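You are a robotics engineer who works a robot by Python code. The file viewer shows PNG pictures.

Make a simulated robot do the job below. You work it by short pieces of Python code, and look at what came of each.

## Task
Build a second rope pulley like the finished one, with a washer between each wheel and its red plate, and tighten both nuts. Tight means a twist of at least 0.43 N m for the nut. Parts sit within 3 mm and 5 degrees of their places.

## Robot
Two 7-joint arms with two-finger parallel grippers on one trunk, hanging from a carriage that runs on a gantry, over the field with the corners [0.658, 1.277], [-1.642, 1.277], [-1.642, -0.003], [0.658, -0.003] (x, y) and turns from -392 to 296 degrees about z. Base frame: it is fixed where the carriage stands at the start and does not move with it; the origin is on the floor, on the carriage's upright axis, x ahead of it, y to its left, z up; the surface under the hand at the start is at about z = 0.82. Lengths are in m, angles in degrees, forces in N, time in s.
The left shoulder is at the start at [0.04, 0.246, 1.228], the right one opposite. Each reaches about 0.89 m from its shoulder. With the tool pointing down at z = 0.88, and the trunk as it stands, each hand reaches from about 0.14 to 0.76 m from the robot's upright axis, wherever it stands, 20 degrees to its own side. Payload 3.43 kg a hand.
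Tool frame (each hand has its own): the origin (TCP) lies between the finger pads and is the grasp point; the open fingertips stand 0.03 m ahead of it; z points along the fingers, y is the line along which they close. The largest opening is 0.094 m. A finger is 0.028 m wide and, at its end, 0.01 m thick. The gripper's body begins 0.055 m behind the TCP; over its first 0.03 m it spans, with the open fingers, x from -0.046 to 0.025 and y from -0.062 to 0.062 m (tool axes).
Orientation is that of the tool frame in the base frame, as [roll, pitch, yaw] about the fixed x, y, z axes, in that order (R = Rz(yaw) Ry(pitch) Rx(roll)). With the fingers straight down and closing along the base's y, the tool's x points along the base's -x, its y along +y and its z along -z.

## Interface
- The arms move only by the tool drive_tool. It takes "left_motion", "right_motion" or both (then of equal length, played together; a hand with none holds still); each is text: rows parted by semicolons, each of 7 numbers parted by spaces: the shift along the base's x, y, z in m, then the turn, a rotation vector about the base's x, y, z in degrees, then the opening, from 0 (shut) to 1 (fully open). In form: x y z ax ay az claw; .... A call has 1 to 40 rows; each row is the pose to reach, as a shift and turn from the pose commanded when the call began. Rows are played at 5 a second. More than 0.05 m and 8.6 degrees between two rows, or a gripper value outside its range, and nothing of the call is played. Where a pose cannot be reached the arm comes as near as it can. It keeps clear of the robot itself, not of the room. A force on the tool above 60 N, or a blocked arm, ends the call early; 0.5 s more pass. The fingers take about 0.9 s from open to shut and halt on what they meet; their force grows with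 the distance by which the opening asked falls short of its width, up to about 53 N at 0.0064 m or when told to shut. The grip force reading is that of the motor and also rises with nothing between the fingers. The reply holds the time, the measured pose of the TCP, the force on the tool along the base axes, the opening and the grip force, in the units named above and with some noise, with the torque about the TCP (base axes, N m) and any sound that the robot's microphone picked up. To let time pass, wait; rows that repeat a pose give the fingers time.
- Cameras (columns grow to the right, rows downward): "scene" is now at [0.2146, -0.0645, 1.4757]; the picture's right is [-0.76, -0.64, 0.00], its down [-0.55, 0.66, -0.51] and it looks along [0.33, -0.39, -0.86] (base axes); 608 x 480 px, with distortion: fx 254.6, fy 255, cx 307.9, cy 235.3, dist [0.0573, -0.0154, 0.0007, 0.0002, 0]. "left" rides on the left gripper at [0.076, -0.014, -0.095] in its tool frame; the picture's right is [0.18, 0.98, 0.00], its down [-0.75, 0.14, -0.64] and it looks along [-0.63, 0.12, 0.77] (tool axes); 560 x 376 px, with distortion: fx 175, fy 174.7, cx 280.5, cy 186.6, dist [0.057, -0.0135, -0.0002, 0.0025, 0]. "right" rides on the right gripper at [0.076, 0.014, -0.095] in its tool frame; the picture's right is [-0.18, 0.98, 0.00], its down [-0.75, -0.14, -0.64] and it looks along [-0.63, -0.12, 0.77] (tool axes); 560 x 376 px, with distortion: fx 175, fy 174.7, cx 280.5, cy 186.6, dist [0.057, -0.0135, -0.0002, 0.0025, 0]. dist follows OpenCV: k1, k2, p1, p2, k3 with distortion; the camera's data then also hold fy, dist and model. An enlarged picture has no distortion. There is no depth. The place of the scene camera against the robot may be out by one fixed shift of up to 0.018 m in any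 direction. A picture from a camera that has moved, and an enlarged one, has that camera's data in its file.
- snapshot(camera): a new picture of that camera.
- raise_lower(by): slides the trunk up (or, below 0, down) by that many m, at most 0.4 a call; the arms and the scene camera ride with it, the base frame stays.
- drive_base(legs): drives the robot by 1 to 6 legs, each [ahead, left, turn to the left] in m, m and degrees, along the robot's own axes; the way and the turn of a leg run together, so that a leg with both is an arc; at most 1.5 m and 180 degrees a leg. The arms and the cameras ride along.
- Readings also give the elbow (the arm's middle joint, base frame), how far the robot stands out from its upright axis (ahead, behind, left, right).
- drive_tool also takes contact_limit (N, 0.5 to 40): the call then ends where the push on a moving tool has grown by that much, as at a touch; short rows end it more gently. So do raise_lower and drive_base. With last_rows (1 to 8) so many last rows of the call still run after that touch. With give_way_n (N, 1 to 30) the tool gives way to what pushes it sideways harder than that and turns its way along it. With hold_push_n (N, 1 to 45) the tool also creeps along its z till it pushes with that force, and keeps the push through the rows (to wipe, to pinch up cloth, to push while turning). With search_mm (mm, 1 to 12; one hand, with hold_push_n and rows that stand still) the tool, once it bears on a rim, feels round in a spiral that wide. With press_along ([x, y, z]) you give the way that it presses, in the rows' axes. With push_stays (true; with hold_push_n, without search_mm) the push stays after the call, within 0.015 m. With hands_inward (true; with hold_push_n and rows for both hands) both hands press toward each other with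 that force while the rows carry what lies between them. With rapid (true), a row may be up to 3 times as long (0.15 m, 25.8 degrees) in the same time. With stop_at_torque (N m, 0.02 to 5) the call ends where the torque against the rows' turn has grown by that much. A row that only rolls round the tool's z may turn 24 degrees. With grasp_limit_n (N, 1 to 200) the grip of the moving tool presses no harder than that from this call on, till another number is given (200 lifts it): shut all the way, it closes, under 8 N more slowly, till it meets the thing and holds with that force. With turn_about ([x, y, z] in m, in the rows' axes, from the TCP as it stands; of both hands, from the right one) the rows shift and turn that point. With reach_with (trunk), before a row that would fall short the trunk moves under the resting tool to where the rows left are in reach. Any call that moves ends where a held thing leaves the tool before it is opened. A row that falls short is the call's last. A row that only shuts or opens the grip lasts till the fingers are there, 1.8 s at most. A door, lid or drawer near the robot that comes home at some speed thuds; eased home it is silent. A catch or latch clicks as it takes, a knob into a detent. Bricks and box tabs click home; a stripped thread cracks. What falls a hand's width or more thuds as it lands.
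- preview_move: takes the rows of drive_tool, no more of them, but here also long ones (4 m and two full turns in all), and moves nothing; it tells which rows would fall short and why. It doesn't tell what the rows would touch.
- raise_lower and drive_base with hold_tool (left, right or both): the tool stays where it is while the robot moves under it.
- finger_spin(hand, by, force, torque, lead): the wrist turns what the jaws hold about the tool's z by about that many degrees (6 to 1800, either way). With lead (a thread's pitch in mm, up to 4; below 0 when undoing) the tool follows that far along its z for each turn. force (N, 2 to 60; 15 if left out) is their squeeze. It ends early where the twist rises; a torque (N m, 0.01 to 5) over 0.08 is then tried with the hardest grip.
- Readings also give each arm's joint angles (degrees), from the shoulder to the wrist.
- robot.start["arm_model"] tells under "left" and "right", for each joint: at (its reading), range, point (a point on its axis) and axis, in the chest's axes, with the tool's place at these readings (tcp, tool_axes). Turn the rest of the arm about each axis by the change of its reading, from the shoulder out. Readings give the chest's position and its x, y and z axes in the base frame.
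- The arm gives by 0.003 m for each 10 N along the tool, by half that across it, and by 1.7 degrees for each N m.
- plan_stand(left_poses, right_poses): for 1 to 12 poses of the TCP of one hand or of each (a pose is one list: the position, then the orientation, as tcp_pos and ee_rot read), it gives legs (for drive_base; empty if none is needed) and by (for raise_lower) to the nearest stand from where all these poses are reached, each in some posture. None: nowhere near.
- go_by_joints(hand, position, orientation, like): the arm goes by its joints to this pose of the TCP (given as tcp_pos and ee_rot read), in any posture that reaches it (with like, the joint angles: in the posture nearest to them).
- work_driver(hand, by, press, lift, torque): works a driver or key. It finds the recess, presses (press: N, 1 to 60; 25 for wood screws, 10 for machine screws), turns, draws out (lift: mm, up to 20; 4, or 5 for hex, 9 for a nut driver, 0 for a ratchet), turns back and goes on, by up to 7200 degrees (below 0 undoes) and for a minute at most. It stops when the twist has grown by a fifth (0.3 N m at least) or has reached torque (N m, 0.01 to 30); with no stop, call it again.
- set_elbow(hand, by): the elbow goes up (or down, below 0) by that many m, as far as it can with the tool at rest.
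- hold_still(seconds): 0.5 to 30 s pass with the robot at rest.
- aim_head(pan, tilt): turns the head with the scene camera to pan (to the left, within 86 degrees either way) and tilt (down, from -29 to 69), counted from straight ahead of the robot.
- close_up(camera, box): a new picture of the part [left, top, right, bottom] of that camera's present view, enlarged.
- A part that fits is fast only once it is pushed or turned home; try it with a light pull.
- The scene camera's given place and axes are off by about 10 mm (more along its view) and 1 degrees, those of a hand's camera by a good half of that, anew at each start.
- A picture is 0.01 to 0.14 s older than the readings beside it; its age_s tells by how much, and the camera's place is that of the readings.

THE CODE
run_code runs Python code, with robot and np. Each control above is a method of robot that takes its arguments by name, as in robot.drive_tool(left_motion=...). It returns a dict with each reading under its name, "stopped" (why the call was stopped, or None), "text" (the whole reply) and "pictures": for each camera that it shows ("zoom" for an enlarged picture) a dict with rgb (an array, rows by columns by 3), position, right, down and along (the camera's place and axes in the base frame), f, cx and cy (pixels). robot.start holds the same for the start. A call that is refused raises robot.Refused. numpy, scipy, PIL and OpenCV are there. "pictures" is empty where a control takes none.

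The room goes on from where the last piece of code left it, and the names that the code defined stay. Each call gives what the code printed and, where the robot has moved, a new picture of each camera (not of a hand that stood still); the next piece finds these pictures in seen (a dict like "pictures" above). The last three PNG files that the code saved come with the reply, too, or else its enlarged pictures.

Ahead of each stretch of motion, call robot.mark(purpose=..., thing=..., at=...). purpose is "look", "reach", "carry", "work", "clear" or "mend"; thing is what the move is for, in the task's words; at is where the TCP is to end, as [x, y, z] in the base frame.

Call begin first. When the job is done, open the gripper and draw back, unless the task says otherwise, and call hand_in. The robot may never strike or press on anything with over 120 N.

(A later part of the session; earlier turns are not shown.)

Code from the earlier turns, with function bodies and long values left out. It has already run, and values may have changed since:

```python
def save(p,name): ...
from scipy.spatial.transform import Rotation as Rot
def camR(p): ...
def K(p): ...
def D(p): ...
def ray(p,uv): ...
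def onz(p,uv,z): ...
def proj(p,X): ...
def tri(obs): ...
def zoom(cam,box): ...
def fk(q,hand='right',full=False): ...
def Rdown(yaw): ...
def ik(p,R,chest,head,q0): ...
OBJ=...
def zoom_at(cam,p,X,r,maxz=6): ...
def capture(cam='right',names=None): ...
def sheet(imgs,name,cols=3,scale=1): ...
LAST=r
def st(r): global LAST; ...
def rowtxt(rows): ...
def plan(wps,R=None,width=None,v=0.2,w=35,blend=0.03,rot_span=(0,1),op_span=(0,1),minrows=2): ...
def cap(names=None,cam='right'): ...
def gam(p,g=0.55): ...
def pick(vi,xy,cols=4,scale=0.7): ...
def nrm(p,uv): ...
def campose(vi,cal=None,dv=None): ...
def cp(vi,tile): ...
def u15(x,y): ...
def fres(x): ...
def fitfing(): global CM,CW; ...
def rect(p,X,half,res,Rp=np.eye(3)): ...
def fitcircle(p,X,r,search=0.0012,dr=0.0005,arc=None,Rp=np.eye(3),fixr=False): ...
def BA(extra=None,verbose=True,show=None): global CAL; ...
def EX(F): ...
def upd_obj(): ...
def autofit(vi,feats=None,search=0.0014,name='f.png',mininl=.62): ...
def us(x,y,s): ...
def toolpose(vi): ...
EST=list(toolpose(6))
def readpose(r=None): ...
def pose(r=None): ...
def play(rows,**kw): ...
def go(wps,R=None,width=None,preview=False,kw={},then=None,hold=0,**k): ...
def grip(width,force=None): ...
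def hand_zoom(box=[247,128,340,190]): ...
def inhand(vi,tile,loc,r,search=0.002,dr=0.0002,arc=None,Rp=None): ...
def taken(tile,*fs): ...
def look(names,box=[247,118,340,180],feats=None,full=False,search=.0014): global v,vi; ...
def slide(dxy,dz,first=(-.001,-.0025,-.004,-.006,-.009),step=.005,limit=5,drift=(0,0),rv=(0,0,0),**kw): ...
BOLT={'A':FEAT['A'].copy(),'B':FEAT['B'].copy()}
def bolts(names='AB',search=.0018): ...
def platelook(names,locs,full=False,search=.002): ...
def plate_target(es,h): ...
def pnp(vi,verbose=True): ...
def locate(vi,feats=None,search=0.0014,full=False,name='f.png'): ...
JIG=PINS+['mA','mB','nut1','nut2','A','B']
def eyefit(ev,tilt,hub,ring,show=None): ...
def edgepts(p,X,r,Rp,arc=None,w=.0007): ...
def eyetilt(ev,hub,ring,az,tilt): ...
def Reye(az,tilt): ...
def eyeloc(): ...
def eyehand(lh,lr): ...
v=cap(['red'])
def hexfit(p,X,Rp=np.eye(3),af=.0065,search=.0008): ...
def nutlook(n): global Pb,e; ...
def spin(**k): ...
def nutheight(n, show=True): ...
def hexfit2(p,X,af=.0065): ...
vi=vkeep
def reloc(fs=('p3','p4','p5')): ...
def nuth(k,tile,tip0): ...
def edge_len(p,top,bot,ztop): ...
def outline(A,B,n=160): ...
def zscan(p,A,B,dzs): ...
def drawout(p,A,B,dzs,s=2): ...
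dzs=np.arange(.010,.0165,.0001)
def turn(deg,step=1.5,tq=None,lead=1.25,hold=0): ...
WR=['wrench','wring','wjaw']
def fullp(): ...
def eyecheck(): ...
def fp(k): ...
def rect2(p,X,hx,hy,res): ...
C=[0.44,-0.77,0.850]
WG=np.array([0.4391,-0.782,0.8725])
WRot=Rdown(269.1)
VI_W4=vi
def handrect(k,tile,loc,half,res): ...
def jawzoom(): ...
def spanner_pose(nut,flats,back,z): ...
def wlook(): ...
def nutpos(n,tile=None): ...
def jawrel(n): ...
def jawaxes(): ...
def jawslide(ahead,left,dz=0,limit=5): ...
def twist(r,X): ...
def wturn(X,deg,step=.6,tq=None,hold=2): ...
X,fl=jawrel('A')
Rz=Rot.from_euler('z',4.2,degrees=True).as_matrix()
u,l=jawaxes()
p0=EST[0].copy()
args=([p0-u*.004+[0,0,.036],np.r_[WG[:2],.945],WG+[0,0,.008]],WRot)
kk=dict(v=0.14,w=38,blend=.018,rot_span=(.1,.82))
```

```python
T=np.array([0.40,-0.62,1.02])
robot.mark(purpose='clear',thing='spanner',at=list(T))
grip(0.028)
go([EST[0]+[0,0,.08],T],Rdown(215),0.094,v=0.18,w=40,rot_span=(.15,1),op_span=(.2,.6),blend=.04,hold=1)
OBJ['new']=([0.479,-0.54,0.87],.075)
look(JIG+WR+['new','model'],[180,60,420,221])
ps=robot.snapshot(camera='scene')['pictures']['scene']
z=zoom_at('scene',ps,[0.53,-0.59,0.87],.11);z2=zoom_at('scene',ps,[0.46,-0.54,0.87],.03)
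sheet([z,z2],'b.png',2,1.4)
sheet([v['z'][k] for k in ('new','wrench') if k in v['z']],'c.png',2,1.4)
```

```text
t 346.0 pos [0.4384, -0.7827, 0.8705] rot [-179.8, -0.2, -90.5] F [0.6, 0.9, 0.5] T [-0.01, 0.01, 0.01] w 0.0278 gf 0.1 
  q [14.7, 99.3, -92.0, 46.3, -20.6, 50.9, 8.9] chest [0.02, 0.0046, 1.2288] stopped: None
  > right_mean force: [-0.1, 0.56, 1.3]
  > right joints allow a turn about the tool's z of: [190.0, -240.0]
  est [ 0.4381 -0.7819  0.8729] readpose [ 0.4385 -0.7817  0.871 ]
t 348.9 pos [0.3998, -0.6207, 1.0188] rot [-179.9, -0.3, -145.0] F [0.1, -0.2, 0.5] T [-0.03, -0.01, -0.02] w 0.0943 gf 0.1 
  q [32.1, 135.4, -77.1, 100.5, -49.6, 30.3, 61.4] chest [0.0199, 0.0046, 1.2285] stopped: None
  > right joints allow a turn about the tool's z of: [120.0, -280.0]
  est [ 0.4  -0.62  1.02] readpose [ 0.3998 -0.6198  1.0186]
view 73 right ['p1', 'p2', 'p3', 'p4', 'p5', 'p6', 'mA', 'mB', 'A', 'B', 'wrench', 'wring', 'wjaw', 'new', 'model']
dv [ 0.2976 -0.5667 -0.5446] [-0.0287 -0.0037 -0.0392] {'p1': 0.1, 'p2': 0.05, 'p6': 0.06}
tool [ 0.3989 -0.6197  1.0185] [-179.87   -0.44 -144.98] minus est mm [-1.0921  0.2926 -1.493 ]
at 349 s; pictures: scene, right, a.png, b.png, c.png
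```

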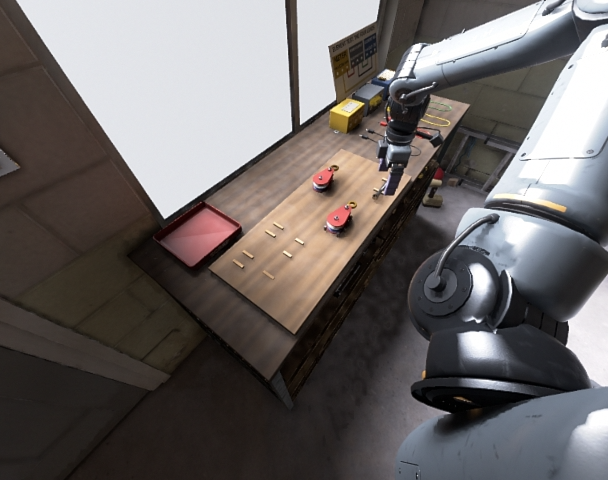

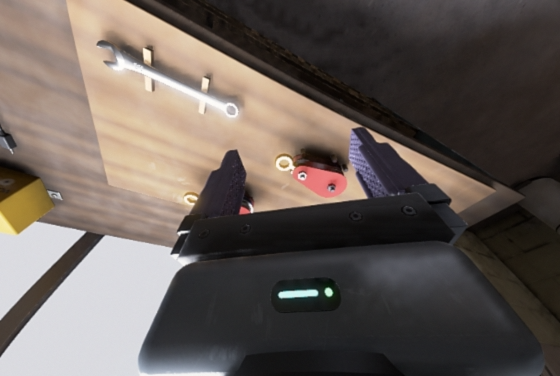

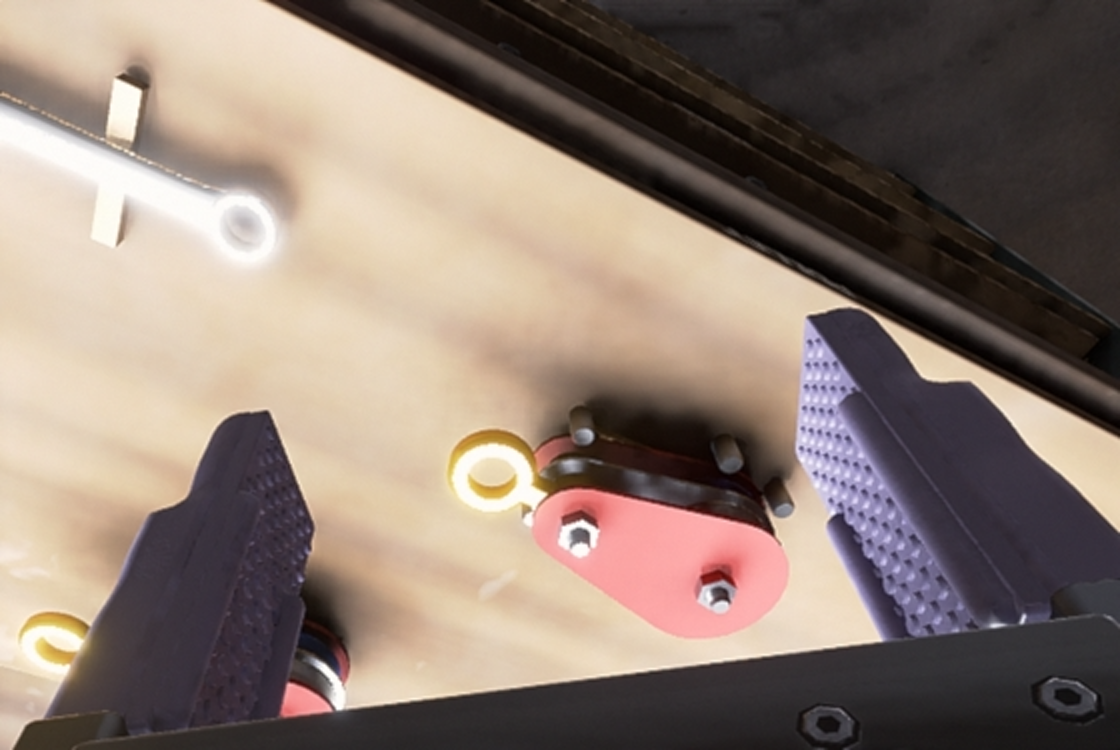

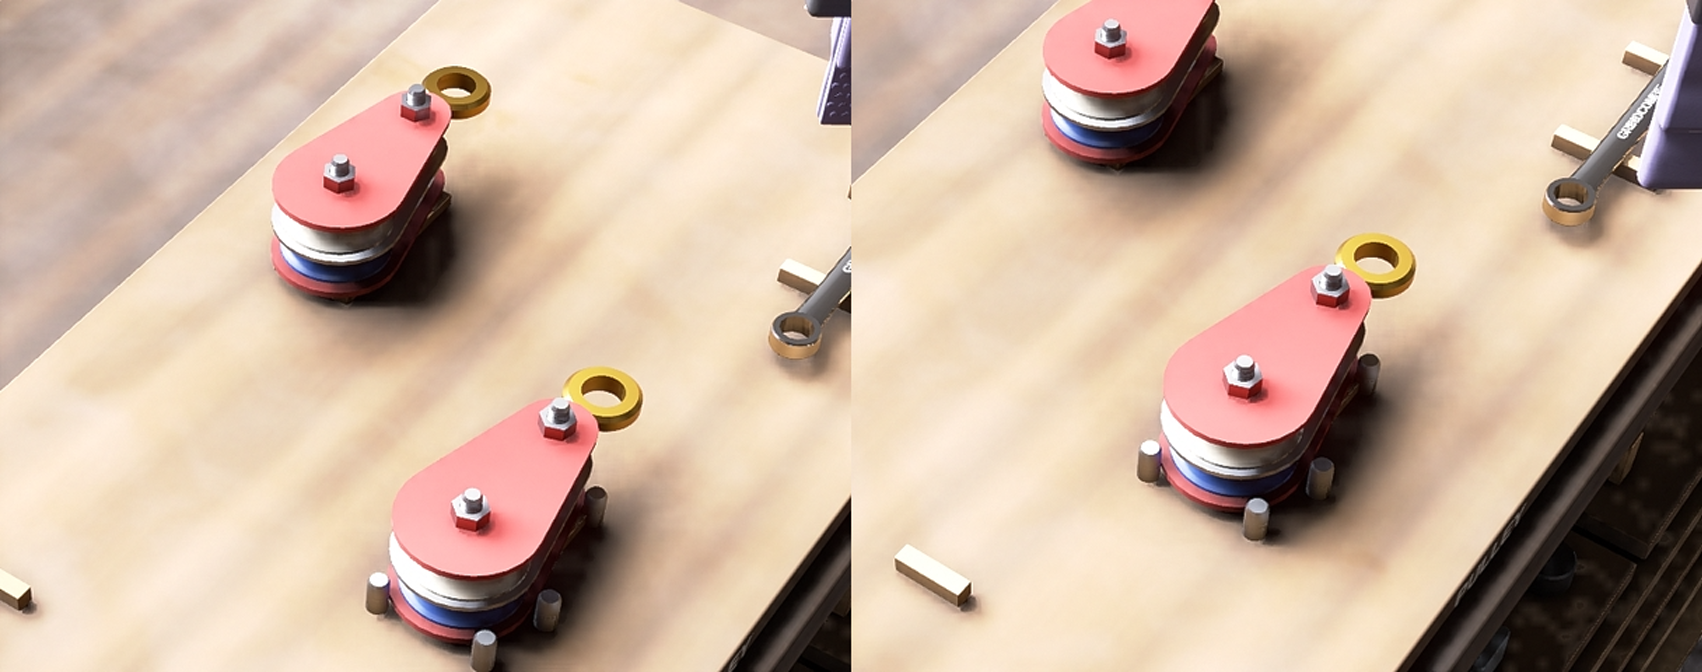

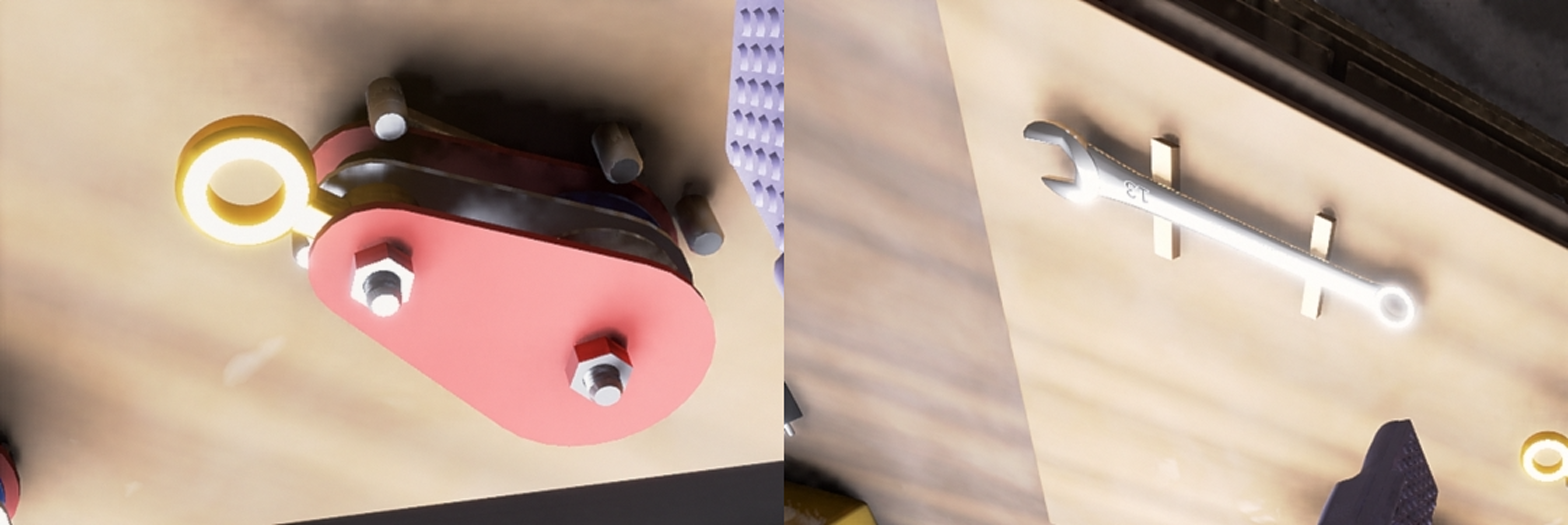

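```python
BOLT['A']=np.array([.4808,-.4971,.8965])
nutpos('A');nutpos('B');eyecheck()
nuth(vi,'A',BOLT['A']);nuth(vi,'B',BOLT['B'])
s=zscan(cp(vi,'new'),BOLT['A'],BOLT['B'],dzs);print('top plate below tips mm',dzs[s.argmax()]*1000)
sheet([drawout(cp(vi,'new'),BOLT['A'],BOLT['B'],[dzs[s.argmax()],.033,.0513],2)],'a.png',1)
```

```text
nut A tip [ 0.4807 -0.4972  0.8965] r 3.04 inl 0.96 hex off [-0.0471 -0.0578] flats 48.1 af 6.60
nut B tip [ 0.4787 -0.5571  0.8965] r 3.08 inl 1.00 hex off [-0.023   0.0037] flats 48.5 af 6.64
ring [ 0.4773 -0.5913  0.8753] r 8.81 inl 1.00 dist 34.21 eye dir -92.4 AB dir -91.9
73 A tip over nut 6.55 [ 0.1238  0.1446 48.1045  6.6202] 0.96
73 B tip over nut 7.32 [ 0.1037  0.0936 48.4303  6.6458] 1.0
top plate below tips mm 13.899999999999977
at 349 s; pictures: a.png
```

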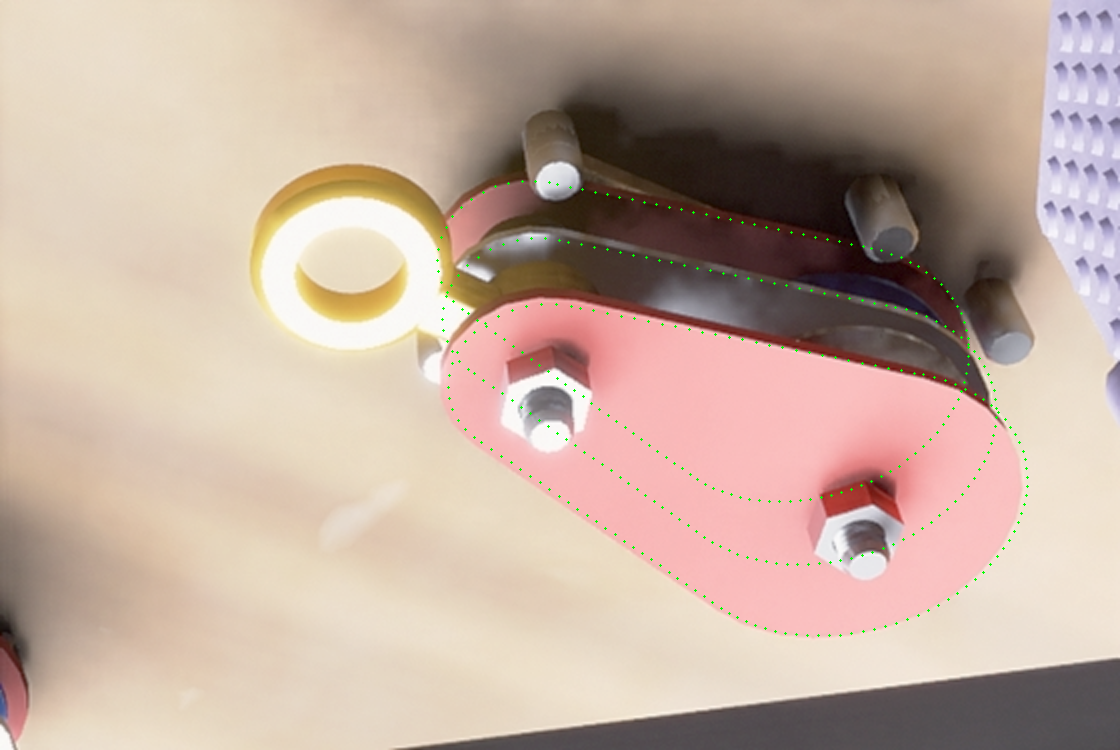

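Request:
hand_in()

```text
Handed in.
```

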